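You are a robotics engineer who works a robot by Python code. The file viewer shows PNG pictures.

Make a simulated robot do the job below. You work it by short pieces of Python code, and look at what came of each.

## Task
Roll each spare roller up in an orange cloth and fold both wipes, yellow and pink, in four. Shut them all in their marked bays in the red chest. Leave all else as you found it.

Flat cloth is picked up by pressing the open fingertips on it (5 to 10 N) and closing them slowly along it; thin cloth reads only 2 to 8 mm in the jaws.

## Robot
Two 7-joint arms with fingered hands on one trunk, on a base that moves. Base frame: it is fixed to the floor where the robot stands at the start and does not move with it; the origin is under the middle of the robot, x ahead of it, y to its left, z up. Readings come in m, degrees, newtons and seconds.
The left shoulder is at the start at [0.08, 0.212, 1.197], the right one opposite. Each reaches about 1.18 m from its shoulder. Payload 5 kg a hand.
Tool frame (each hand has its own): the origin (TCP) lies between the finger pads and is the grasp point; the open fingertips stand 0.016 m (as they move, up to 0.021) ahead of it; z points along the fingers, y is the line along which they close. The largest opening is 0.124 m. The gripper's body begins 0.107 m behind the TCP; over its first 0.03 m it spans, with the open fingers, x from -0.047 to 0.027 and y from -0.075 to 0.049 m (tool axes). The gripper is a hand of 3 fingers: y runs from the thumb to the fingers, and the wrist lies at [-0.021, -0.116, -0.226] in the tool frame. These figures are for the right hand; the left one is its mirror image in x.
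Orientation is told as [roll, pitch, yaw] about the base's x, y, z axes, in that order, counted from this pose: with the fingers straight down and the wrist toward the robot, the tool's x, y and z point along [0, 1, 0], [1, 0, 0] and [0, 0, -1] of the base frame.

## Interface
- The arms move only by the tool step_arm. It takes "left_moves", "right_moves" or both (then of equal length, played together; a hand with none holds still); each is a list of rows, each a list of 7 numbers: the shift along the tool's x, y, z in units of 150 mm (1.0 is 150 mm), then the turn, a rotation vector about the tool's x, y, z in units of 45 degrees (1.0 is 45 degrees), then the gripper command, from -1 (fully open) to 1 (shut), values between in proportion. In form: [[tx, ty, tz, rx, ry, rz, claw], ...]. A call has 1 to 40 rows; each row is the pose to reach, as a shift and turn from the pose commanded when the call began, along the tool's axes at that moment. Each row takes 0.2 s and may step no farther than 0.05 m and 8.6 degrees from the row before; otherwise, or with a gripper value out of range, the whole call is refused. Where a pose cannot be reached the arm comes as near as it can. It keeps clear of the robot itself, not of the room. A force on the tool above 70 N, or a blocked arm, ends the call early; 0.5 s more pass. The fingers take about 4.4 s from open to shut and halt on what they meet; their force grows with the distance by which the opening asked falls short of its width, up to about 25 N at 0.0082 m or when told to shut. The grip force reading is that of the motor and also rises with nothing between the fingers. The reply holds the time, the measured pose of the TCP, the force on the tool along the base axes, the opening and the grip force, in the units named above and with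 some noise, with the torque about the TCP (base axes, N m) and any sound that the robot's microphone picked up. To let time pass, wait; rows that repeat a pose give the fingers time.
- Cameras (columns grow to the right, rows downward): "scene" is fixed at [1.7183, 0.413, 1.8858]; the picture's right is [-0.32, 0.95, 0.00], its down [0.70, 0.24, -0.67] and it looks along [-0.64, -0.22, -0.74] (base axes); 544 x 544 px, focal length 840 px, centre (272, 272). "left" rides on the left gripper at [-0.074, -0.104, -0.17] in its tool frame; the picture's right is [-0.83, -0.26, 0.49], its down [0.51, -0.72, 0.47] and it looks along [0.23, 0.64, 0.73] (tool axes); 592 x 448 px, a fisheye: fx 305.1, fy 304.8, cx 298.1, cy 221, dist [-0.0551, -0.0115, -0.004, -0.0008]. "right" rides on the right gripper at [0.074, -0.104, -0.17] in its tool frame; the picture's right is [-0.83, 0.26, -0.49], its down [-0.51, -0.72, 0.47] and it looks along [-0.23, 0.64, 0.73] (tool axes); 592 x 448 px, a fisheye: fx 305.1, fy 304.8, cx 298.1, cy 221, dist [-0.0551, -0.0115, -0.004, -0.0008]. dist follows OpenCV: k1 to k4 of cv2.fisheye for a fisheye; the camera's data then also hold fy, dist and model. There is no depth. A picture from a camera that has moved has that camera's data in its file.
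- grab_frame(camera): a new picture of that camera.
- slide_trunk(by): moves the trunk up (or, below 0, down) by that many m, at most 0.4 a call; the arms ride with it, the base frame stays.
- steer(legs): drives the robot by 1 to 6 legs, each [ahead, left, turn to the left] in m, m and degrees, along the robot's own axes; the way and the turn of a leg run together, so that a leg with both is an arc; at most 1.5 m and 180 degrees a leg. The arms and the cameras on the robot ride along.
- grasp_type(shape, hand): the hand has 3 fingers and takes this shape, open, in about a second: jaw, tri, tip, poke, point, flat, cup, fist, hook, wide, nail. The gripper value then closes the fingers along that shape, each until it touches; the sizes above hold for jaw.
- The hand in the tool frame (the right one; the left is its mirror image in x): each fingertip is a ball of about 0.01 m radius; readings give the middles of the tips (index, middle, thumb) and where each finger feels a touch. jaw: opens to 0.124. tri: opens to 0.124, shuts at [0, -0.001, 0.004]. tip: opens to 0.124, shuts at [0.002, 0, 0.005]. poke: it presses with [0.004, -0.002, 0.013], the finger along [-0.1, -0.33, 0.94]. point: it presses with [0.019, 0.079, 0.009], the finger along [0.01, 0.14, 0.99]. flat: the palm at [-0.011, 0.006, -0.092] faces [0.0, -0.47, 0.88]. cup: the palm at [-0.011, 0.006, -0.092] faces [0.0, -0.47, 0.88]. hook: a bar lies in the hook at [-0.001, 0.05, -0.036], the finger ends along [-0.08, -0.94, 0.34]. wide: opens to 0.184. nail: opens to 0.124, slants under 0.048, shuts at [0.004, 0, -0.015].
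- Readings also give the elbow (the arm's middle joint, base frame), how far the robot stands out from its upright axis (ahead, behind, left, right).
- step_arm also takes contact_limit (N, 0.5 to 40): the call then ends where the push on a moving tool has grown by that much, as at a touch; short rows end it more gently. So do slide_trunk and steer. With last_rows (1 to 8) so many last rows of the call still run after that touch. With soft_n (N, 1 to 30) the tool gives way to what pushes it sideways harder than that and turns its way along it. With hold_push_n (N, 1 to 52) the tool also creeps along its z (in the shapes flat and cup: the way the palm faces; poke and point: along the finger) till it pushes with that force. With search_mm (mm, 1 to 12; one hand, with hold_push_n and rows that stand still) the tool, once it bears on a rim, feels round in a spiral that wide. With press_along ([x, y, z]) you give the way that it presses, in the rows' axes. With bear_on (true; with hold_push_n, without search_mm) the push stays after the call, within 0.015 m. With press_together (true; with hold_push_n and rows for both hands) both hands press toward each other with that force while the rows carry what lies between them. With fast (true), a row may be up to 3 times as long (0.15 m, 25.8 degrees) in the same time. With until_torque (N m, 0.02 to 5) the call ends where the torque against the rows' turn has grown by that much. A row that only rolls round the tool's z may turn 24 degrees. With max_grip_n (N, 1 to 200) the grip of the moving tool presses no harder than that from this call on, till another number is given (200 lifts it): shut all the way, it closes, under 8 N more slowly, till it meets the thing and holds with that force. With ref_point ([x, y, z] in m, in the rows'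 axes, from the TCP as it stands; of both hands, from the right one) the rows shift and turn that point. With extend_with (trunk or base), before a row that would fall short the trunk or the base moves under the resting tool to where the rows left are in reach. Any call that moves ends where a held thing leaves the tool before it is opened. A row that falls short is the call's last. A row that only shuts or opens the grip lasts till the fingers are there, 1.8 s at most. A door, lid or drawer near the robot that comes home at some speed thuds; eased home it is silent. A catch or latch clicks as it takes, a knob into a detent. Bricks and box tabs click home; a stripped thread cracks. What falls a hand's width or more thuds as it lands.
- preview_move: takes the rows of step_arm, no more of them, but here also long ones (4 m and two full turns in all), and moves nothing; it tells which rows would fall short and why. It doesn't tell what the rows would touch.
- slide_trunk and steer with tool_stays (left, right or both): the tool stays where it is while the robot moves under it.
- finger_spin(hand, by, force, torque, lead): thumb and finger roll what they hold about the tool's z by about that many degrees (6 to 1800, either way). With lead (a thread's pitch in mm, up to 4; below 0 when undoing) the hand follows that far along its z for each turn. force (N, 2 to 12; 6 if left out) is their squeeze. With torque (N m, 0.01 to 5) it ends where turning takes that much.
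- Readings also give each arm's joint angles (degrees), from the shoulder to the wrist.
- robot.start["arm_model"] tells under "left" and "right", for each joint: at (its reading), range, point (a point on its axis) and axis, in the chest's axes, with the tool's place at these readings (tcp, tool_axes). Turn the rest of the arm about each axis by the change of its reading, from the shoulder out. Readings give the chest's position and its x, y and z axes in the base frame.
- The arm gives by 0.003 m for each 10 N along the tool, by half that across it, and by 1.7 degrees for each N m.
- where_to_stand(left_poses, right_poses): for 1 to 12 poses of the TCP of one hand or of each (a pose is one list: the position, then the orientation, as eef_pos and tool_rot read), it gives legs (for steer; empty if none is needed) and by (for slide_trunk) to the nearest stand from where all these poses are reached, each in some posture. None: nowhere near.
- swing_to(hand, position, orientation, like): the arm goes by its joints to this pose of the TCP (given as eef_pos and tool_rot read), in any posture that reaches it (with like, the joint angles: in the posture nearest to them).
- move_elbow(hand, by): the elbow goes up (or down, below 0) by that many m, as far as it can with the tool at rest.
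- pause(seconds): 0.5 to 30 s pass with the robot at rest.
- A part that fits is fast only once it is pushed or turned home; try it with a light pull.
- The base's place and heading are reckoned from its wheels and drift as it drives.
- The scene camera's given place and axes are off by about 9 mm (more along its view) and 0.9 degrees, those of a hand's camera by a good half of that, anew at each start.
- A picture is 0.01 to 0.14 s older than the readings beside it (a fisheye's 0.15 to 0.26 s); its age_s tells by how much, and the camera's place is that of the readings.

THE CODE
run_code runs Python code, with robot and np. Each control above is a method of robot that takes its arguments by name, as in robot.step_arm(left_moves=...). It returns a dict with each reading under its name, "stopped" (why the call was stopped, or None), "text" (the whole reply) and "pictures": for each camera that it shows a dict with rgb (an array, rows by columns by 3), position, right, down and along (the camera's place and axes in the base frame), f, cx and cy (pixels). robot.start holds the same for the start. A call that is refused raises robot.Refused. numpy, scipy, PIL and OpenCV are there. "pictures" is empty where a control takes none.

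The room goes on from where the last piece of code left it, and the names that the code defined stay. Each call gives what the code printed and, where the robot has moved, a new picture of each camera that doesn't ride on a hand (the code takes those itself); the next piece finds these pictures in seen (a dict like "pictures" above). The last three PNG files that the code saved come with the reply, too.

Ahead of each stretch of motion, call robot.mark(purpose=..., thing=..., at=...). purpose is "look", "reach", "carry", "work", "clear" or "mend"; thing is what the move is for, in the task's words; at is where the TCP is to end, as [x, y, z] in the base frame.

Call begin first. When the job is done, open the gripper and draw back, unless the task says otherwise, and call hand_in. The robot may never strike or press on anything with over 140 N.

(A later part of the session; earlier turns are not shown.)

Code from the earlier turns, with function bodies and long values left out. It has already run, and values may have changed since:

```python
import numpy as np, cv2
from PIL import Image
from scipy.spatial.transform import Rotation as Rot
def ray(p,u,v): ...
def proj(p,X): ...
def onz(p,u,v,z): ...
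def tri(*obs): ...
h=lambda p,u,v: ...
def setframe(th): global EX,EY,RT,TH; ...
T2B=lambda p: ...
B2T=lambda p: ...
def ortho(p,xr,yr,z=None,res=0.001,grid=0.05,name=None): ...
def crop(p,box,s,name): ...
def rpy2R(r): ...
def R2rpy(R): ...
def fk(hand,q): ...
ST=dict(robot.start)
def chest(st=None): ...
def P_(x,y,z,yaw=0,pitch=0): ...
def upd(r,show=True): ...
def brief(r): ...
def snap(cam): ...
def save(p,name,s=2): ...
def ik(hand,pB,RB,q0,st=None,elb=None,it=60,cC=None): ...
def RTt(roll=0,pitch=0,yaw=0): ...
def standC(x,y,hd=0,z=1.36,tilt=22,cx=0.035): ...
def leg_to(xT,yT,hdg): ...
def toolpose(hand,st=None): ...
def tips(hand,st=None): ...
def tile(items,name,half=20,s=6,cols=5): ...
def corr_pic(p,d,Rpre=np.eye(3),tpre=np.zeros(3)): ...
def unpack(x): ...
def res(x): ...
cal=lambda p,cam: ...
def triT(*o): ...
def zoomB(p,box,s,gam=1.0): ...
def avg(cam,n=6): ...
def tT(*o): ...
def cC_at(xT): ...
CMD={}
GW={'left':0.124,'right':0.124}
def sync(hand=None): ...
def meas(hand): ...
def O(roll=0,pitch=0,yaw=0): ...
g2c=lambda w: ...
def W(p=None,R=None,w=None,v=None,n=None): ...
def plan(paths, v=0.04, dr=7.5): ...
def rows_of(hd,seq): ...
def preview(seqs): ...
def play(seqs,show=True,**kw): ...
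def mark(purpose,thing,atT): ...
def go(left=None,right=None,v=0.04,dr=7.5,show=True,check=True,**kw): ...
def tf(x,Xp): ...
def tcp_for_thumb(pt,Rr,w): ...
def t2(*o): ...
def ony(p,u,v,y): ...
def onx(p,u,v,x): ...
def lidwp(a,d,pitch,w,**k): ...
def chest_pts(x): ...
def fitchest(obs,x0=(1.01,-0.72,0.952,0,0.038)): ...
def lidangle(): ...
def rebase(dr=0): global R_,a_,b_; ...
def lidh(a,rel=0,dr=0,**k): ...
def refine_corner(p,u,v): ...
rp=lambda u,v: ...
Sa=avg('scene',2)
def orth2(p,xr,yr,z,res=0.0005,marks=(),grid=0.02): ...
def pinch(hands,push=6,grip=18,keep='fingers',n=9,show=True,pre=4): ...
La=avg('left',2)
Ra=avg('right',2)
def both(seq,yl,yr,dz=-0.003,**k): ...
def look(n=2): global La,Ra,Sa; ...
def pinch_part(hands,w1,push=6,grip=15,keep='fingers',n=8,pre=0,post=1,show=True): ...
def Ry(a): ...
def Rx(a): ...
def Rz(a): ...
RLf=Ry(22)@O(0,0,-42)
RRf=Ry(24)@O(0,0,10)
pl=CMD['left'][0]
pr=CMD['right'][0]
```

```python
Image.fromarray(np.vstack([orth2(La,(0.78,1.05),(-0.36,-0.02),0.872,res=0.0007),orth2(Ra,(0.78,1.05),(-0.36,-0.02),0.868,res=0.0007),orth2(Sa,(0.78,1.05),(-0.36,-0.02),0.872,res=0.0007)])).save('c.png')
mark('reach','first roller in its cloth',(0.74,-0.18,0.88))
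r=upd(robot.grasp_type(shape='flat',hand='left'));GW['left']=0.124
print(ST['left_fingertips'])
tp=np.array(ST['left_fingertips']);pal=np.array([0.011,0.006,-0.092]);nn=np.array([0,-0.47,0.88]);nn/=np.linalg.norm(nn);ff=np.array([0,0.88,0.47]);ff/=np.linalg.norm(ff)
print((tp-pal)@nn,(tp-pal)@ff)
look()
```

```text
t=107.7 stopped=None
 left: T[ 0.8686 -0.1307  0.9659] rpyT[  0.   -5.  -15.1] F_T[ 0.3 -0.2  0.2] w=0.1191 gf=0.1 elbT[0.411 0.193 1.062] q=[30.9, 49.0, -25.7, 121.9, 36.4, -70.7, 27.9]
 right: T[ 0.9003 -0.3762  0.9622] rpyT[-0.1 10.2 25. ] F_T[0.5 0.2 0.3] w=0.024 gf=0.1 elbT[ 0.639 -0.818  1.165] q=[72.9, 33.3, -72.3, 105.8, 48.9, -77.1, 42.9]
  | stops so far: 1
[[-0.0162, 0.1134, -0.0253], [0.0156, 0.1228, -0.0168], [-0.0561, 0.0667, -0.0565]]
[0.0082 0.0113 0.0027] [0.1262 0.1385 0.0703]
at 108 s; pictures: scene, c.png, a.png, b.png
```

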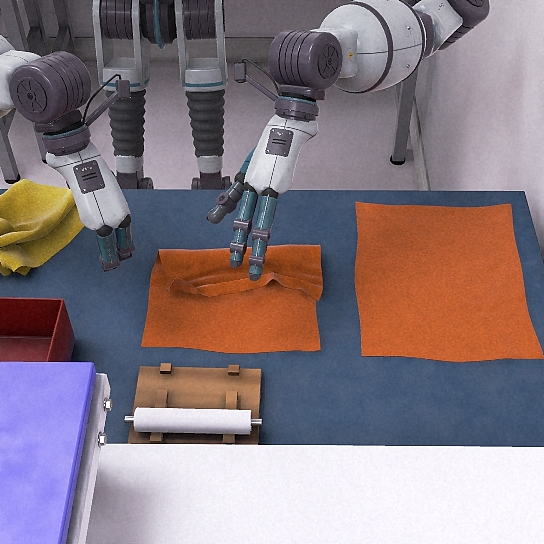

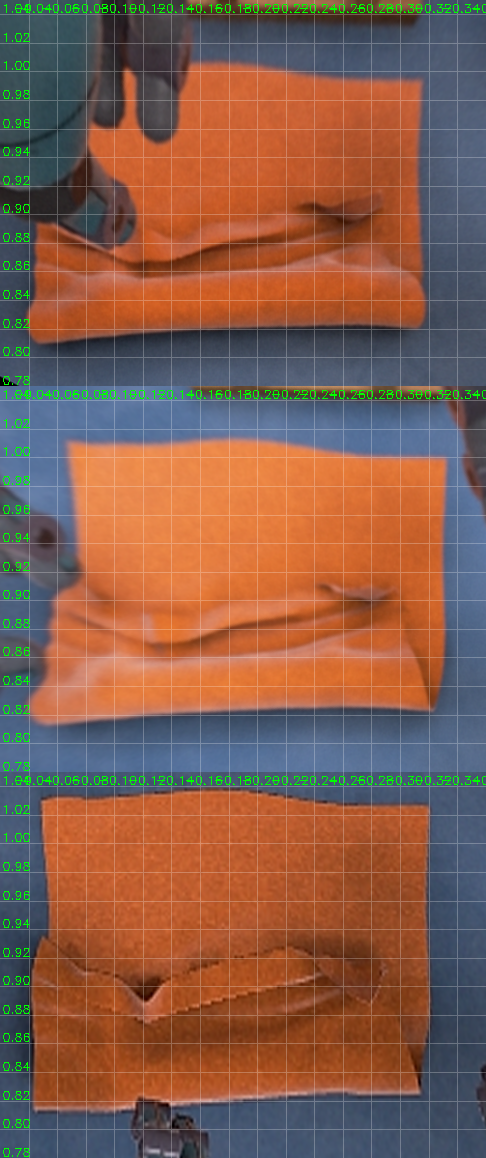

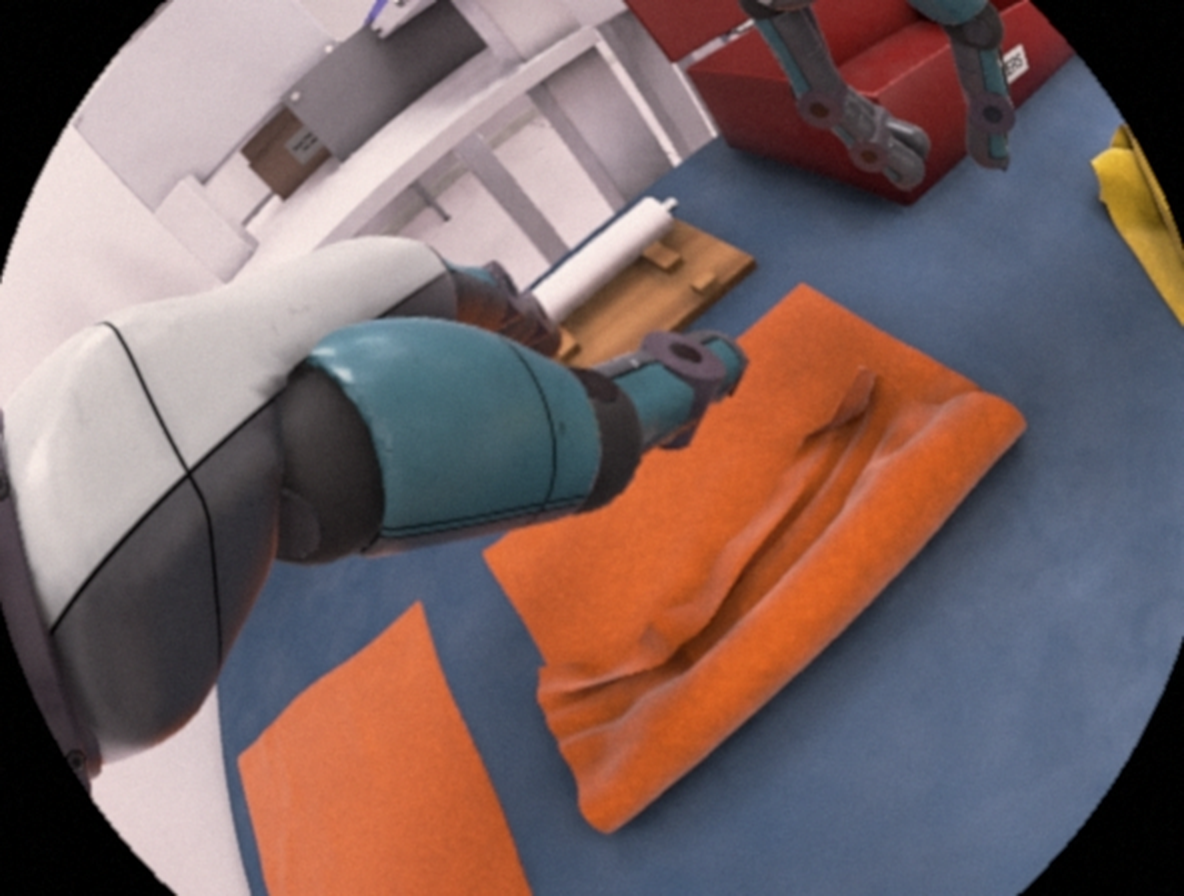

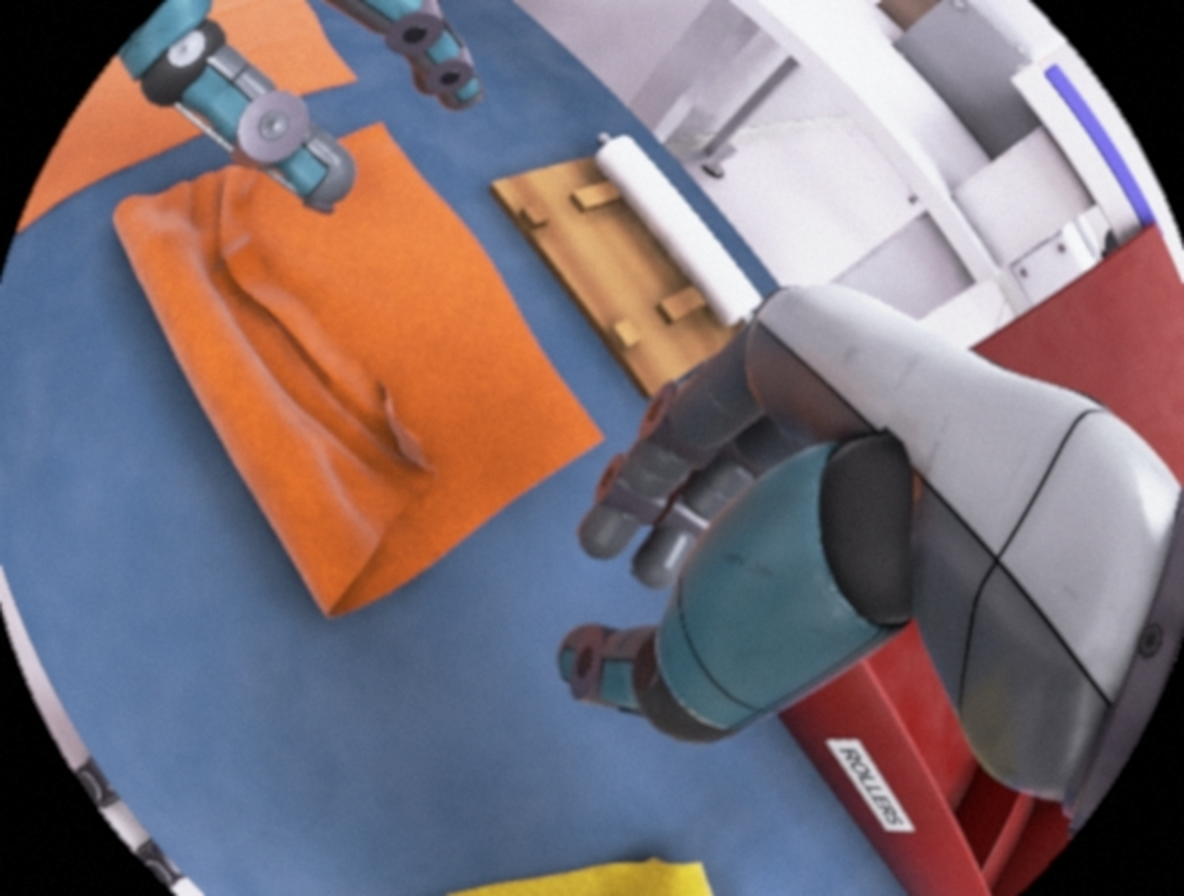

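```python
PAD=np.array([0,0.1033,-0.0196]);Rf=O(0,-30,2)
p0=np.array([0.838,-0.178,0.8895])-Rf@PAD;print(p0)
mark('reach','first roller in its cloth',p0)
r=go(left=[W(p0+[0.02,0.015,0.06],O(0,-22,-3)),W(p0+[0,0,0.012],Rf,n=3)])
print(B2T(tips('left')))
look()
```

```text
[ 0.7584 -0.1808  0.8209]
t=110.3 stopped=None
 left: T[ 0.7588 -0.1819  0.8326] rpyT[ -0.2 -30.1   2.1] F_T[ 0.1 -0.3  0.4] w=0.0 gf=0.1 elbT[0.172 0.072 0.95 ] q=[-6.5, 30.2, -21.3, 127.1, -29.5, -46.2, 54.4]
 right: T[ 0.9002 -0.3759  0.9623] rpyT[-0.1 10.2 25. ] F_T[ 0.4 -0.   0.5] w=0.024 gf=0.0 elbT[ 0.639 -0.818  1.165] q=[72.9, 33.3, -72.3, 105.9, 48.9, -77.1, 42.9]
  | left joints allow a turn about the tool's z of: [310.0, -40.0]
  | stops so far: 1
   left meas-cmd mm [ 0.4 -1.1 -0.3] deg 0.2 rows 7
[[ 0.8474 -0.1945  0.9178]
 [ 0.8594 -0.1632  0.9192]
 [ 0.7918 -0.2316  0.9175]]
at 110 s; pictures: scene, a.png, b.png
```

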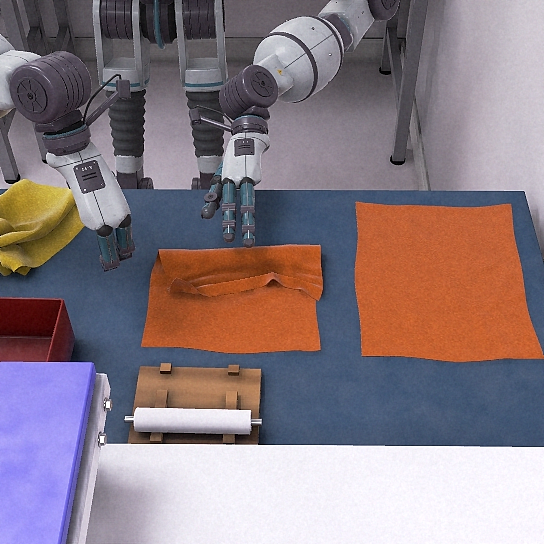

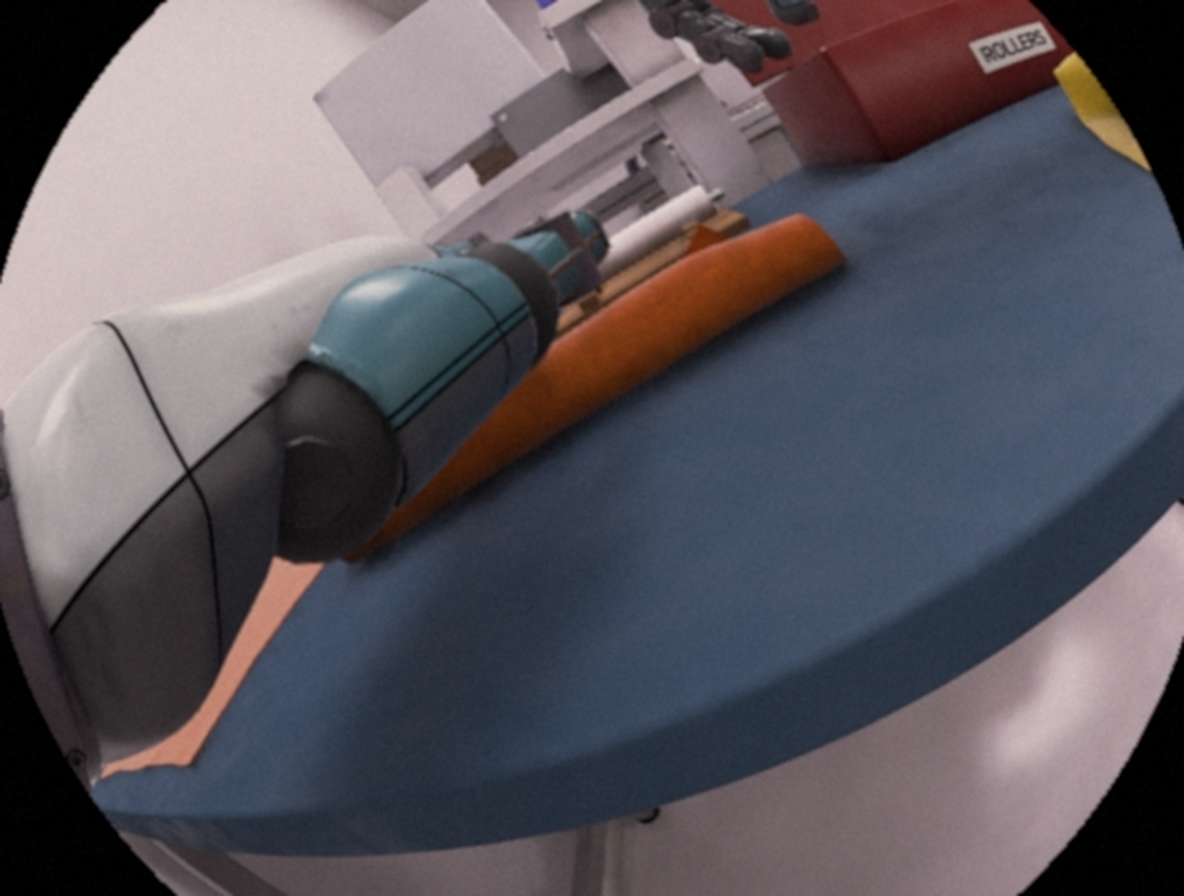

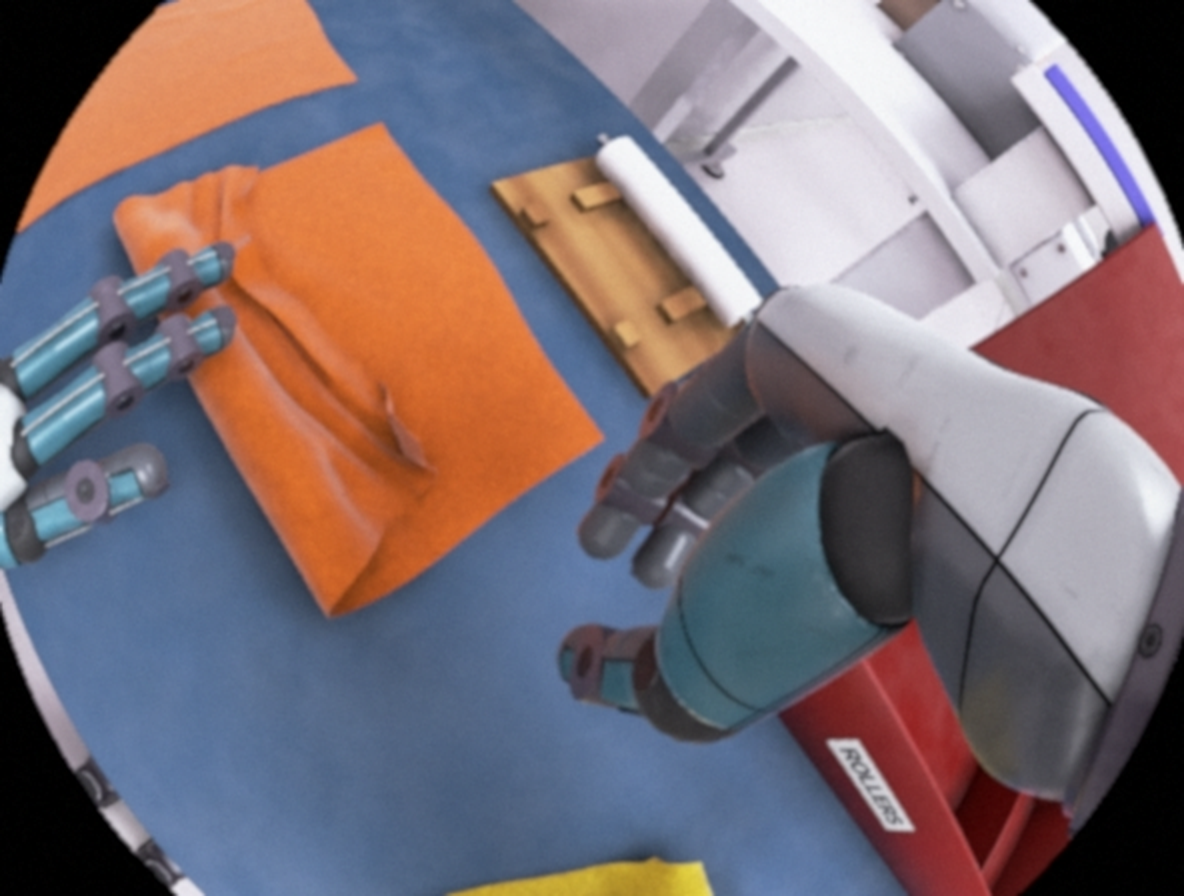

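```python
Rf=O(0,-28,2)
PAD=np.array(ST['left_fingertips'])[0]+nn*0.008-ff*0.004;PAD[0]=0;print(PAD)
p0=np.array([0.839,-0.178,0.8895])-Rf@PAD
mark('work','first roller in its cloth',p0+[0.17,0,0])
r=go(left=[W(p0+[0,0,0.004],Rf,n=2)],show=False)
def stroke(hd,d,push=5,v=0.008,pre=3,dz=0,show=True):
    p,Rr=CMD[hd];n=int(np.ceil(np.linalg.norm(d)/v));s=[(p,Rr,0.124)]*pre+[(p+np.array(d)*f+[0,0,dz*f],Rr,0.124) for f in np.linspace(0,1,n+1)[1:]]
    return play({hd:s},show,hold_push_n=push)
r=stroke('left',[0.085,0.002,0],pre=4)
print(B2T(tips('left')))
look();Image.fromarray(zoomB(Sa,(130,200,340,360),5)).save('c.png')
```

```text
[ 0.      0.1116 -0.0243]
t=114.8 stopped=None
 left: T[ 0.8368 -0.1798  0.8018] rpyT[ -0.1 -28.1   2.1] F_T[-0.5 -0.8  0.6] w=0.1191 gf=0.0 elbT[0.245 0.056 0.93 ] q=[3.7, 28.1, -22.8, 116.7, -22.8, -45.3, 50.9]
 right: T[ 0.9001 -0.3755  0.9621] rpyT[-0.1 10.2 25. ] F_T[ 0.4 -0.   0.5] w=0.024 gf=0.0 elbT[ 0.639 -0.818  1.165] q=[72.9, 33.3, -72.3, 105.9, 48.9, -77.1, 42.9]
  | left joints allow a turn about the tool's z of: [300.0, -40.0]
  | stops so far: 1
   left meas-cmd mm [0. 0. 0.] deg 0.0 rows 15
[[ 0.9272 -0.1923  0.8838]
 [ 0.9404 -0.1611  0.8848]
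 [ 0.872  -0.2317  0.8861]]
at 115 s; pictures: scene, a.png, b.png, c.png
```

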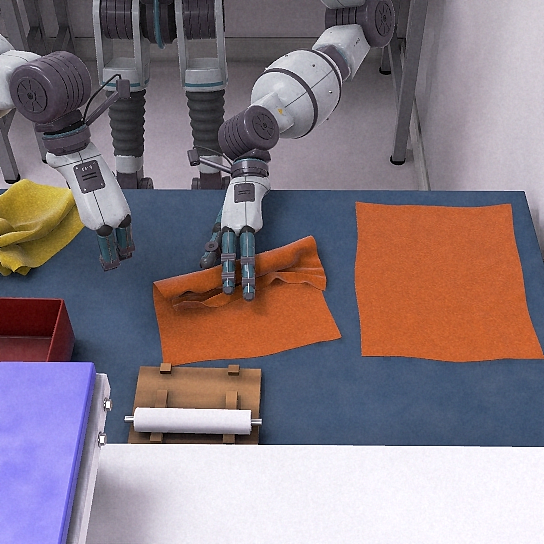

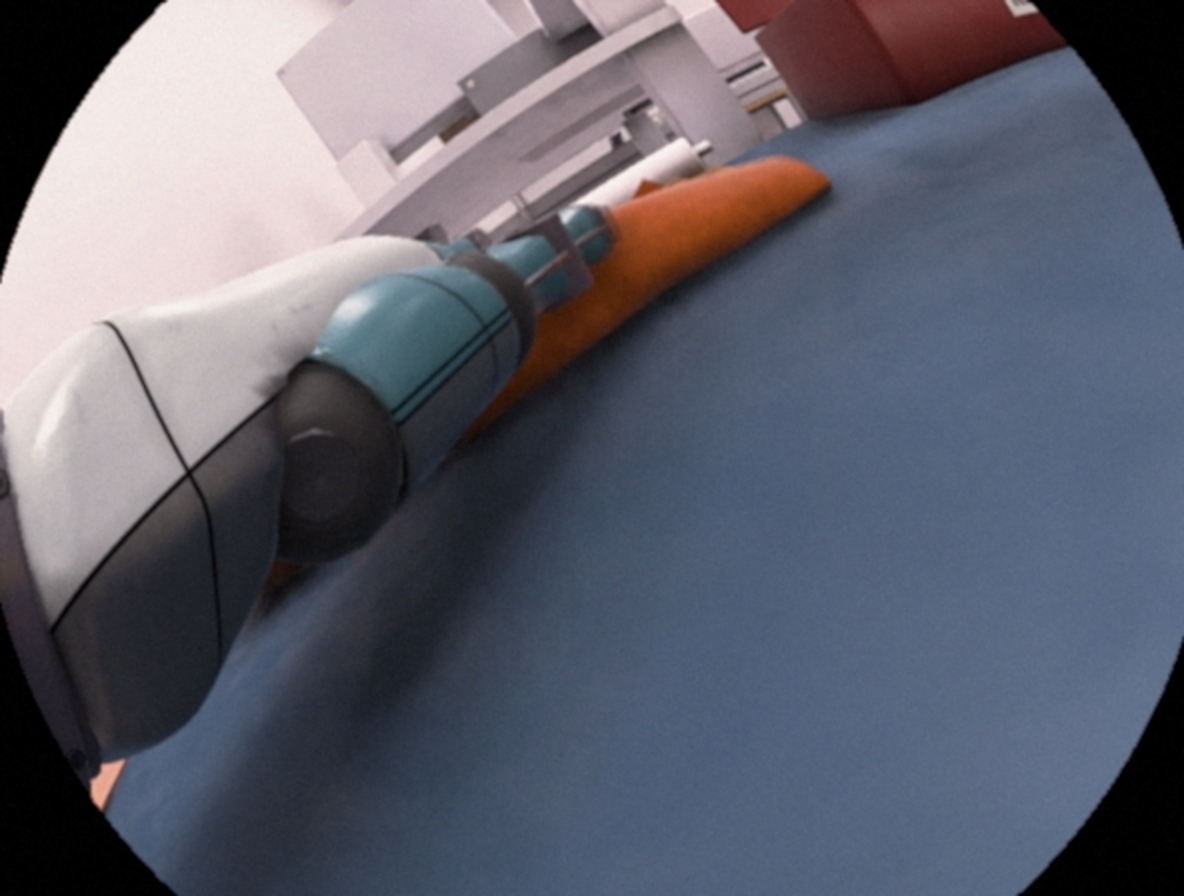

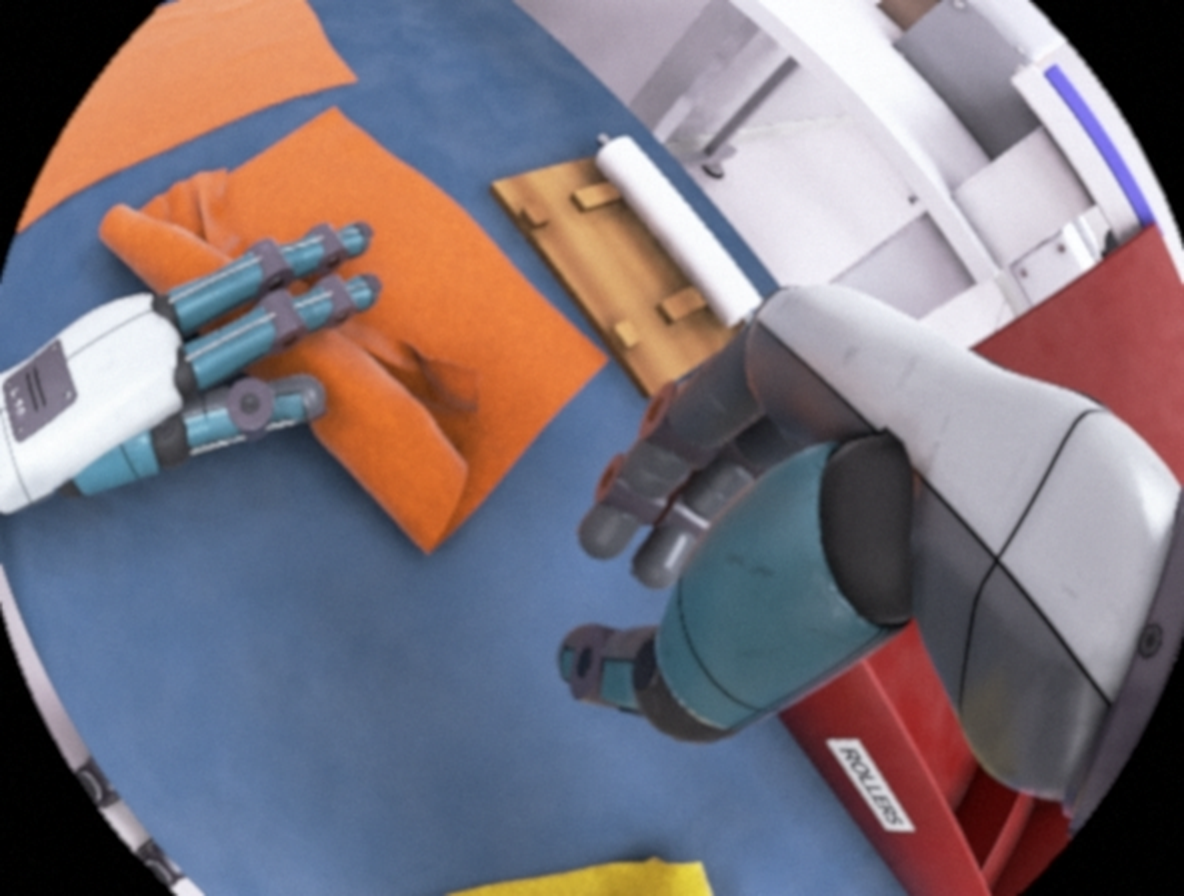

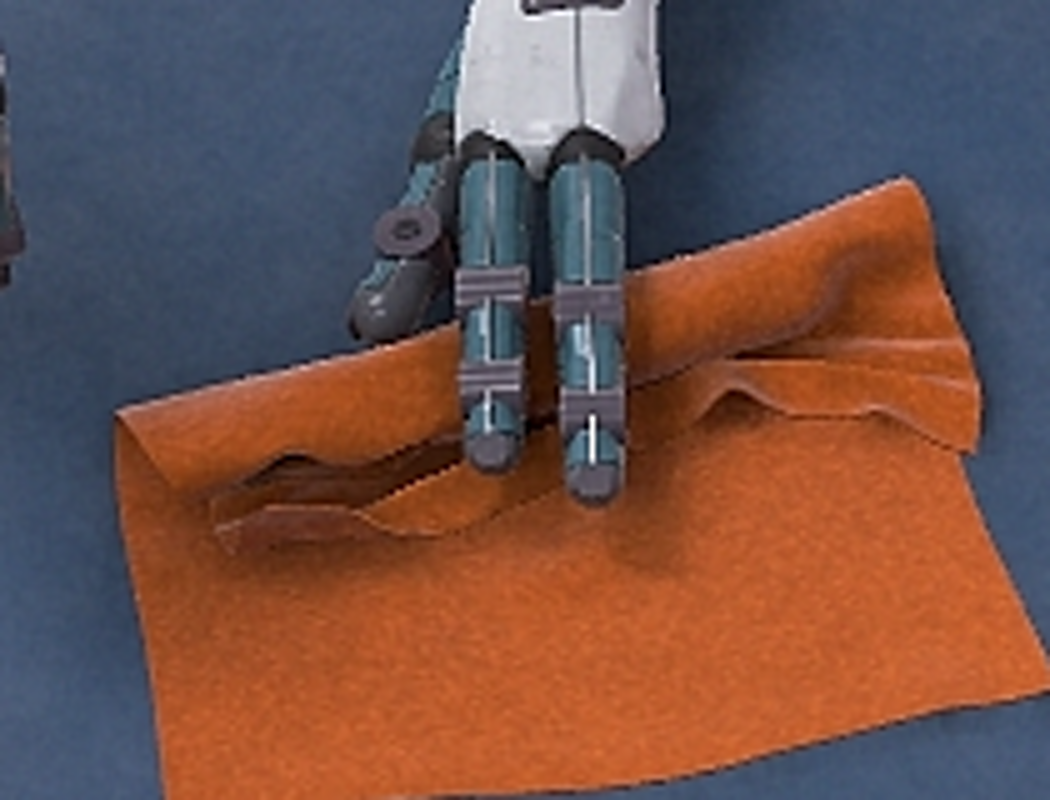

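```python
Image.fromarray(zoomB(Ra,(40,100,200,260),7)).save('a.png')
Image.fromarray(zoomB(Sa,(190,200,280,310),10)).save('b.png')
for t in tips('left'):print((proj(Ra,t)-[40,100])*7+3,(proj(Sa,t)-[190,200])*10+4.5)
Image.fromarray(orth2(Sa,(0.78,1.08),(-0.36,0.02),0.866,res=0.0005)).save('c.png')
```

```text
[985.306  283.4804] [381.2016 918.1047]
[964.8363 106.8405] [576.0511 979.4807]
[791.8766 656.2096] [153.4005 646.8141]
at 115 s; pictures: a.png, b.png, c.png
```

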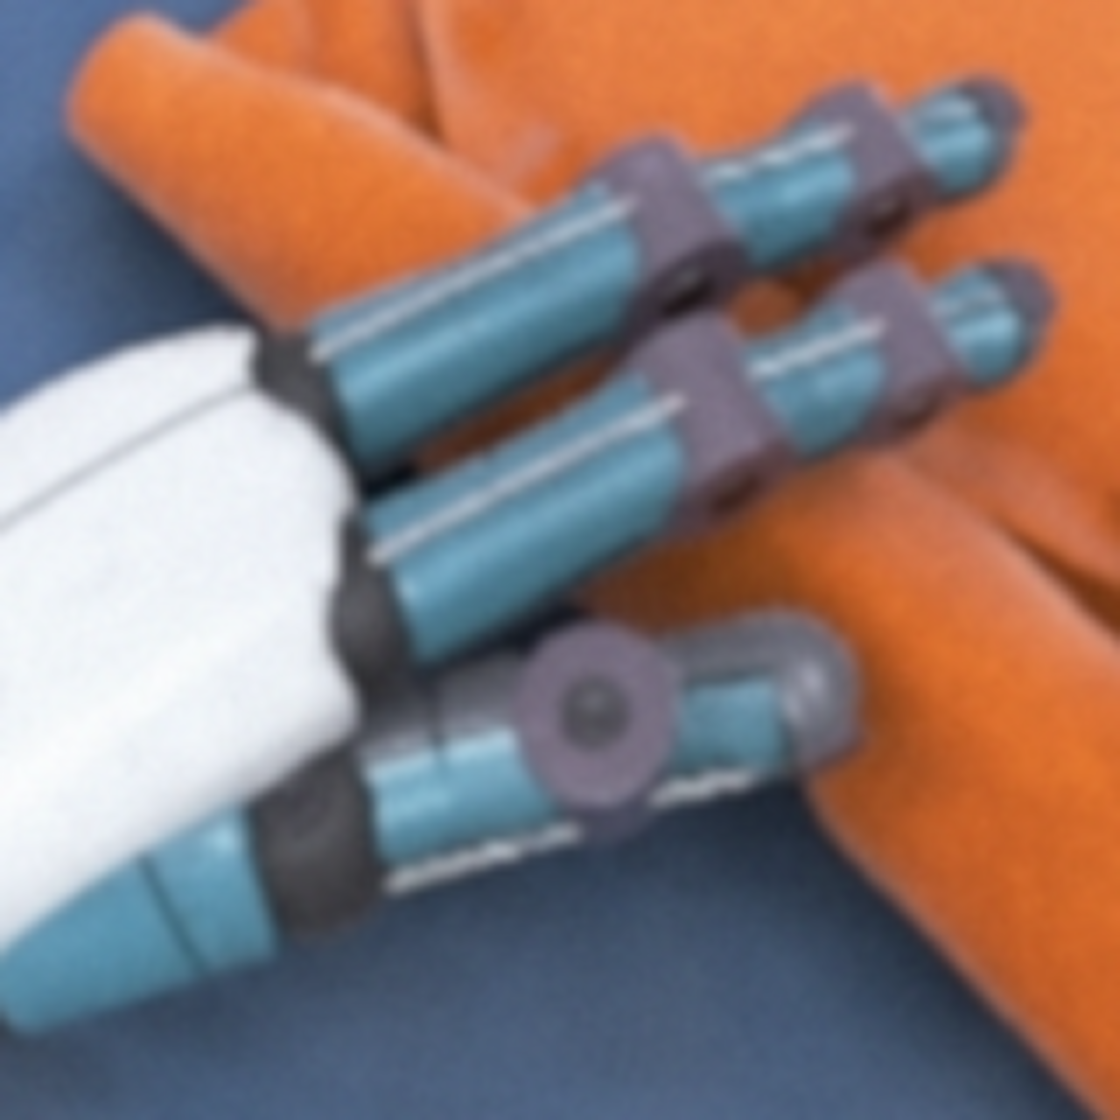

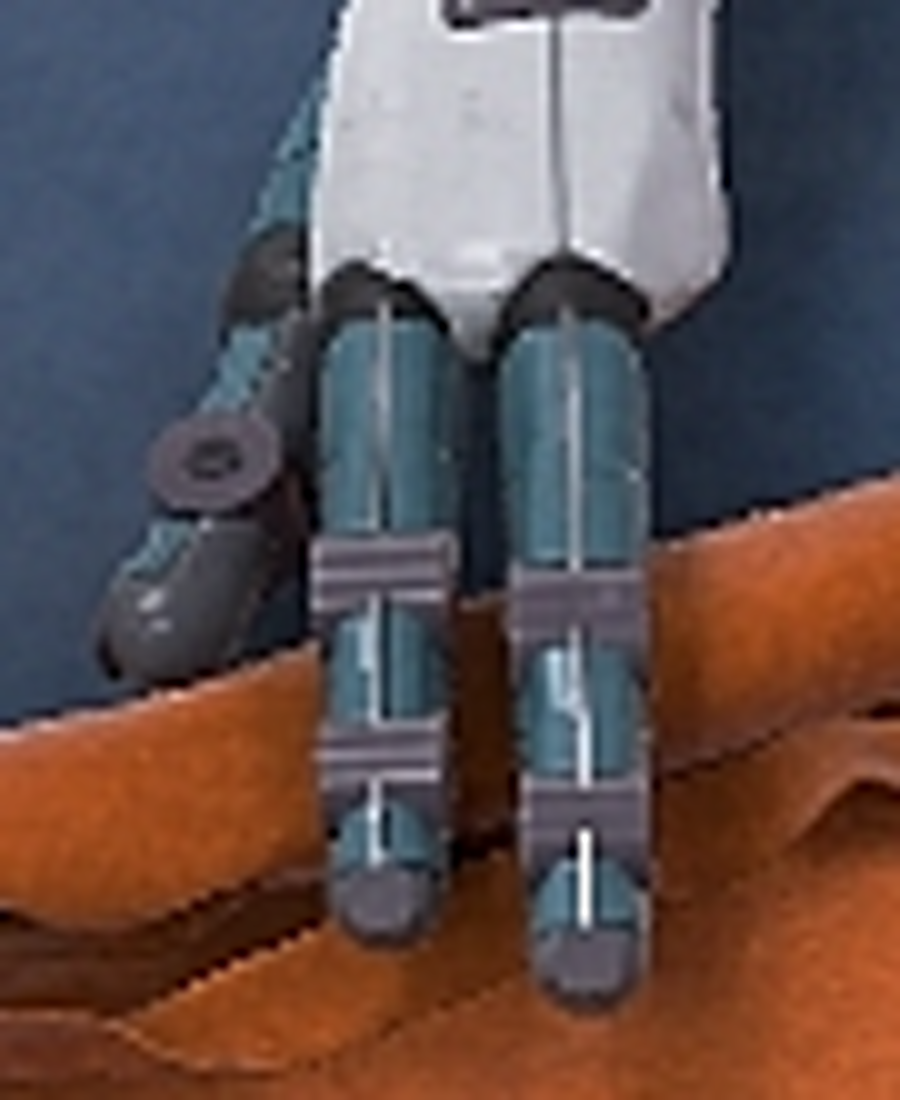

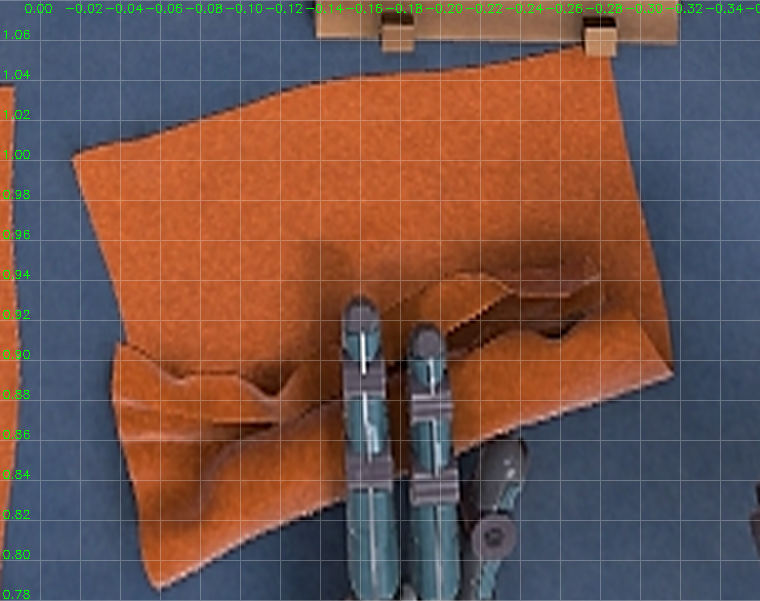

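```python
zr=lambda u,v:(Ra,40+(u-3)/7,100+(v-3)/7);zs=lambda u,v:(Sa,190+(u-4.5)/10,200+(v-4.5)/10)
pl,Rl_=meas('left')
for n,a,b in[('cab0',(372,558),(385,305)),('cab1',(680,402),(378,535)),('cab2',(755,372),(374,598)),('cab3',(882,327),(374,720)),('tip',(1000,315),(385,895)),('thumbdisc',(597,713),(212,458)),('thumbtip',(800,690),(165,625)),('mcab0',(315,355),(568,310)),('mcab1',(632,205),(574,565)),('mcab3',(848,130),(582,780))]:
    Xx,e=tT(zr(*a),zs(*b));print(n,Xx,e,Rl_.T@(Xx-pl))
for n,a in(('DIP',(925,392)),('PIP',(733,495))):
    Xx=ony(*zr(*a),-0.205);print(n,Xx)
print(B2T(tips('left')))
```

```text
cab0 [ 0.8225 -0.1977  0.912 ] [0.003, 0.003] [-0.0174  0.0386 -0.1042]
cab1 [ 0.8696 -0.1972  0.9076] [0.0034, 0.0034] [-0.0187  0.0782 -0.0782]
cab2 [ 0.8813 -0.1974  0.9057] [0.0033, 0.0033] [-0.0193  0.0875 -0.071 ]
cab3 [ 0.9022 -0.1968  0.9   ] [0.0034, 0.0034] [-0.0194  0.1034 -0.0561]
tip [ 0.9251 -0.1949  0.8843] [0.0036, 0.0036] [-0.0184  0.1162 -0.0314]
thumbdisc [ 0.8419 -0.2259  0.8965] [0.0029, 0.0029] [-0.0464  0.0475 -0.0819]
thumbtip [ 0.8693 -0.2331  0.8861] [0.0035, 0.0035] [-0.0545  0.0666 -0.0599]
mcab0 [ 0.8261 -0.1672  0.9147] [0.0028, 0.0028] [ 0.0129  0.0441 -0.1045]
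mcab1 [ 0.8768 -0.1652  0.9086] [0.0031, 0.0031] [ 0.013   0.086  -0.0751]
mcab3 [ 0.9142 -0.1631  0.8996] [0.0031, 0.0031] [ 0.0138  0.1148 -0.0496]
DIP [ 0.9094 -0.205   0.8849]
PIP [ 0.877  -0.205   0.8841]
[[ 0.9272 -0.1923  0.8838]
 [ 0.9404 -0.1611  0.8848]
 [ 0.872  -0.2317  0.8861]]
at 115 s; pictures: none, as the robot has not moved
```

```python
pl=CMD['left'][0]
mark('mend','first roller in its cloth',(0.865,-0.178,0.88))
r=go(left=[W(pl+[-0.008,0,0.03],n=2),W((0.76,-0.08,0.875),n=3),W((0.72,-0.02,0.885),n=3)],
     right=[W(n=2),W((0.885,-0.32,0.965),O(0,0,22),0.045,n=3),W((0.86,-0.235,0.955),O(0,-10,20),0.056,n=3)])
look()
Image.fromarray(np.hstack([orth2(Ra,(0.76,1.08),(-0.36,0.02),0.867,res=0.0006),orth2(Sa,(0.76,1.08),(-0.36,0.02),0.872,res=0.0006)])).save('c.png')
```

```text
t=118.4 stopped=None
 left: T[ 0.7202 -0.0195  0.8854] rpyT[ -0.2 -28.    2.1] F_T[ 0.1 -0.2  0.5] w=0.1191 gf=0.1 elbT[0.12  0.197 1.074] q=[-23.0, 47.6, 0.8, 132.9, -12.6, -38.4, 58.5]
 right: T[ 0.8609 -0.2345  0.9515] rpyT[-0.1 -9.5 20.1] F_T[ 0.1 -0.3 -0.4] w=0.0546 gf=0.0 elbT[ 0.642 -0.738  1.101] q=[66.3, 22.9, -77.5, 112.6, 17.3, -77.7, 64.0]
  | left joints allow a turn about the tool's z of: [60.0, -80.0]
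  | right joints allow a turn about the tool's z of: [50.0, -240.0]
  | stops so far: 1
   left meas-cmd mm [0.2 0.5 0.4] deg 0.1 rows 9
   right meas-cmd mm [ 0.9  0.5 -3.5] deg 0.5 rows 9
at 118 s; pictures: scene, a.png, b.png, c.png
```

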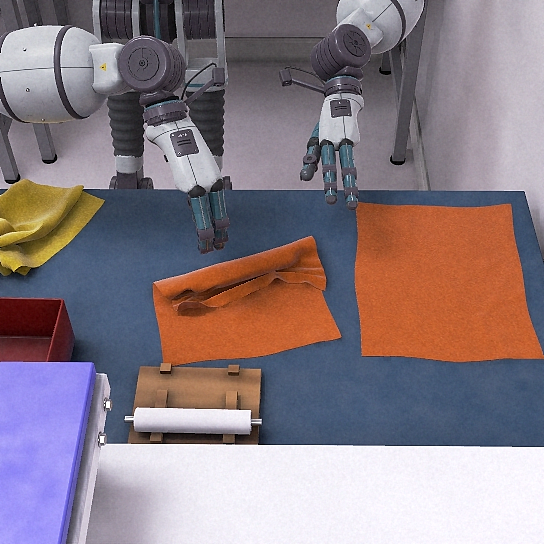

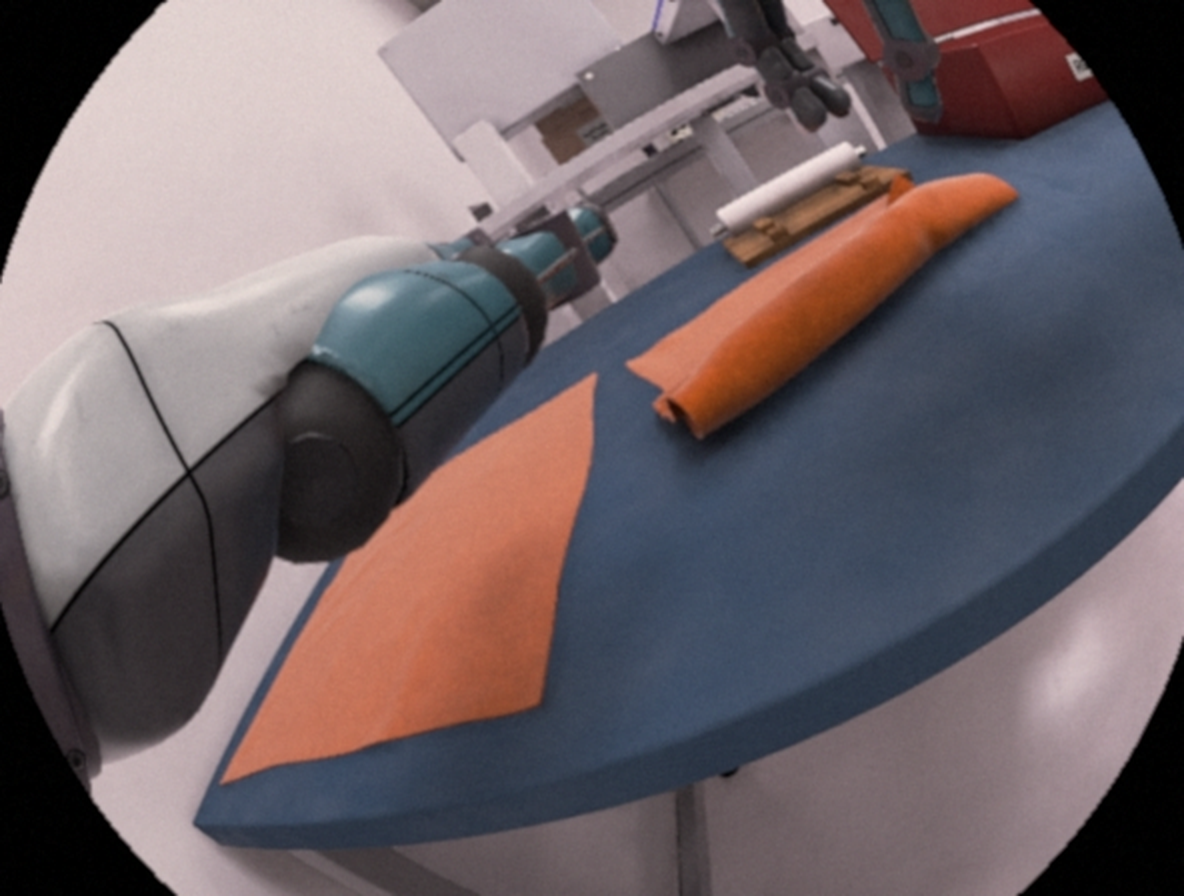

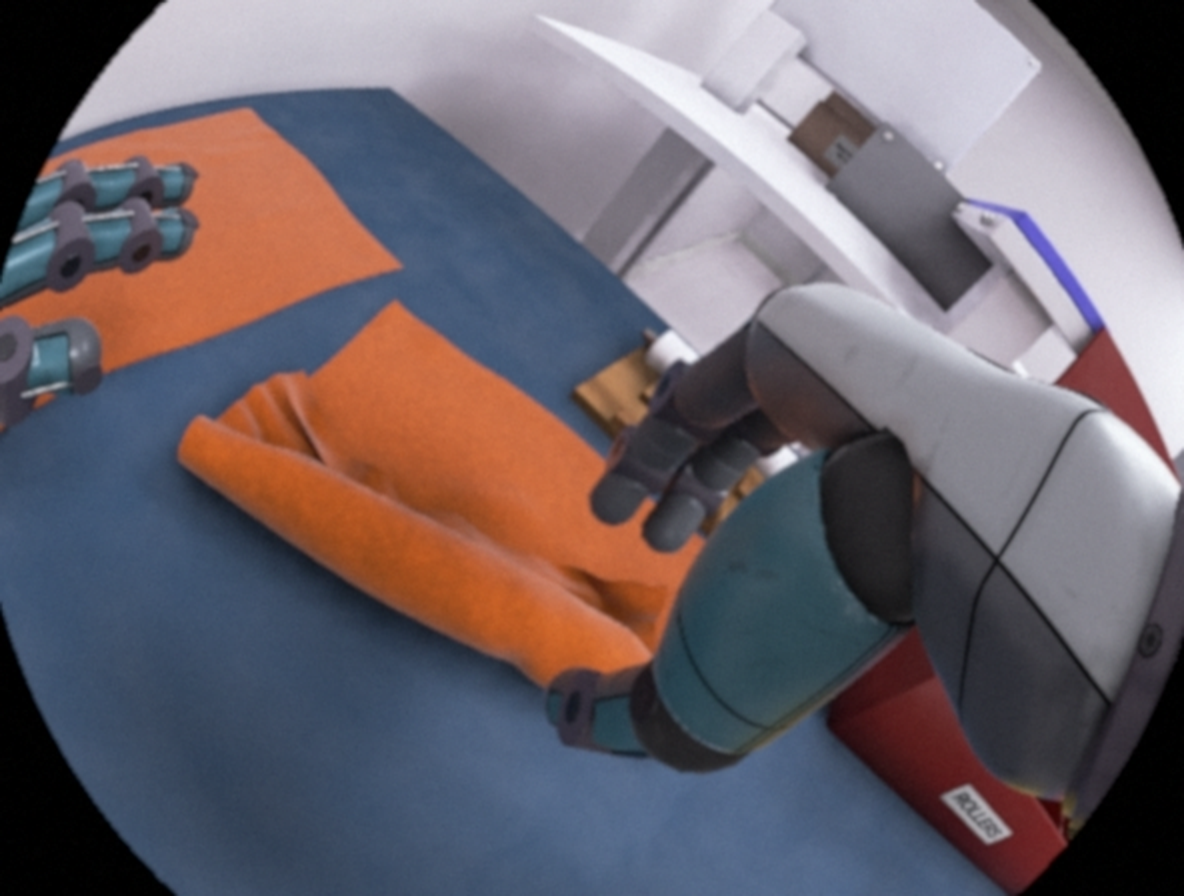

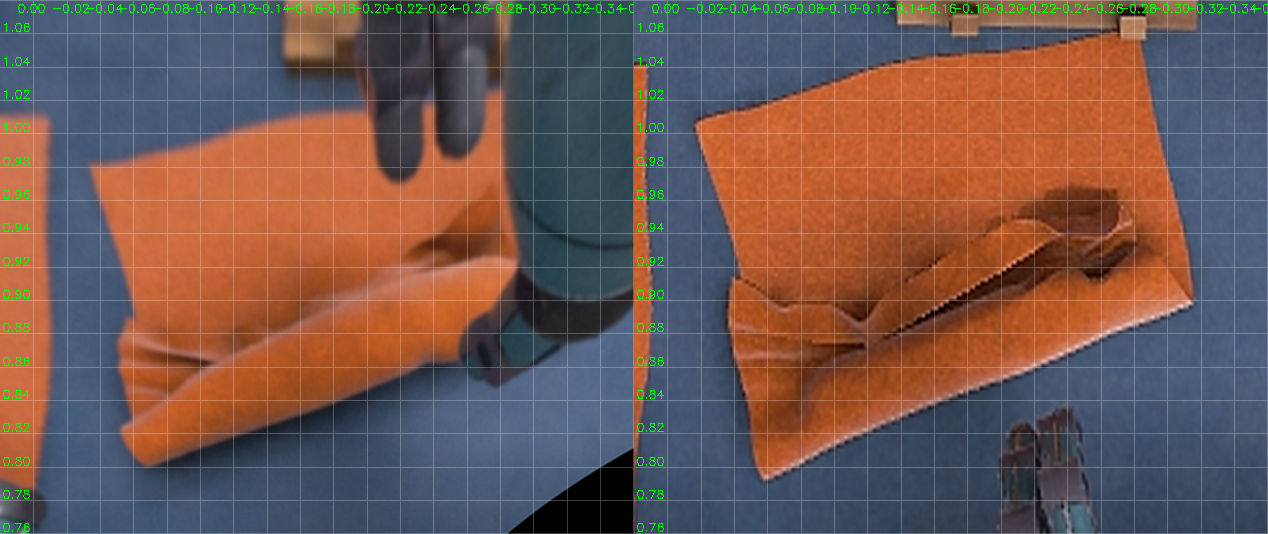

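```python
sync('right')
Rg=Rz(20.5)@O(0,-6,0);cg=np.array([0.861,-0.163,0.871])
r=go(right=[W(cg+[0,-0.012,0.045],Rg,0.054,n=3),W(cg,n=3),W(w=0.025,n=1),W(w=0.0,n=1),W(n=2)],max_grip_n=12)
print(ST['right_fingertips'])
look()
```

```text
t=121.7 stopped=None
 left: T[ 0.7202 -0.0187  0.8851] rpyT[ -0.2 -28.    2.1] F_T[ 0.  -0.3  0.1] w=0.1191 gf=0.2 elbT[0.119 0.197 1.075] q=[-23.0, 47.7, 1.0, 133.0, -12.5, -38.4, 58.5]
 right: T[ 0.8613 -0.1625  0.8708] rpyT[-0.1 -6.3 20.1] F_T[ 0.6 -0.4 -0.2] w=0.0303 gf=11.9 elbT[ 0.644 -0.664  1.069] q=[63.7, 13.8, -81.2, 100.1, 14.4, -74.4, 65.3]
  | left_mean force: [0.21, -0.18, 0.21]
  | right_mean force: [0.64, -0.11, -0.18]
  | right_touch: [[0.0078, 0.0153, 0.0046], [-0.0166, 0.016, 0.0049], [0.0005, -0.0173, 0.0053]]
  | right joints allow a turn about the tool's z of: [70.0, -220.0]
  | stops so far: 1
   right meas-cmd mm [ 0.3  0.5 -0.2] deg 0.5 rows 10
[[0.0088, 0.0236, 0.0051], [-0.0156, 0.0237, 0.005], [-0.0002, -0.0287, 0.0044]]
at 122 s; pictures: scene, a.png, b.png
```

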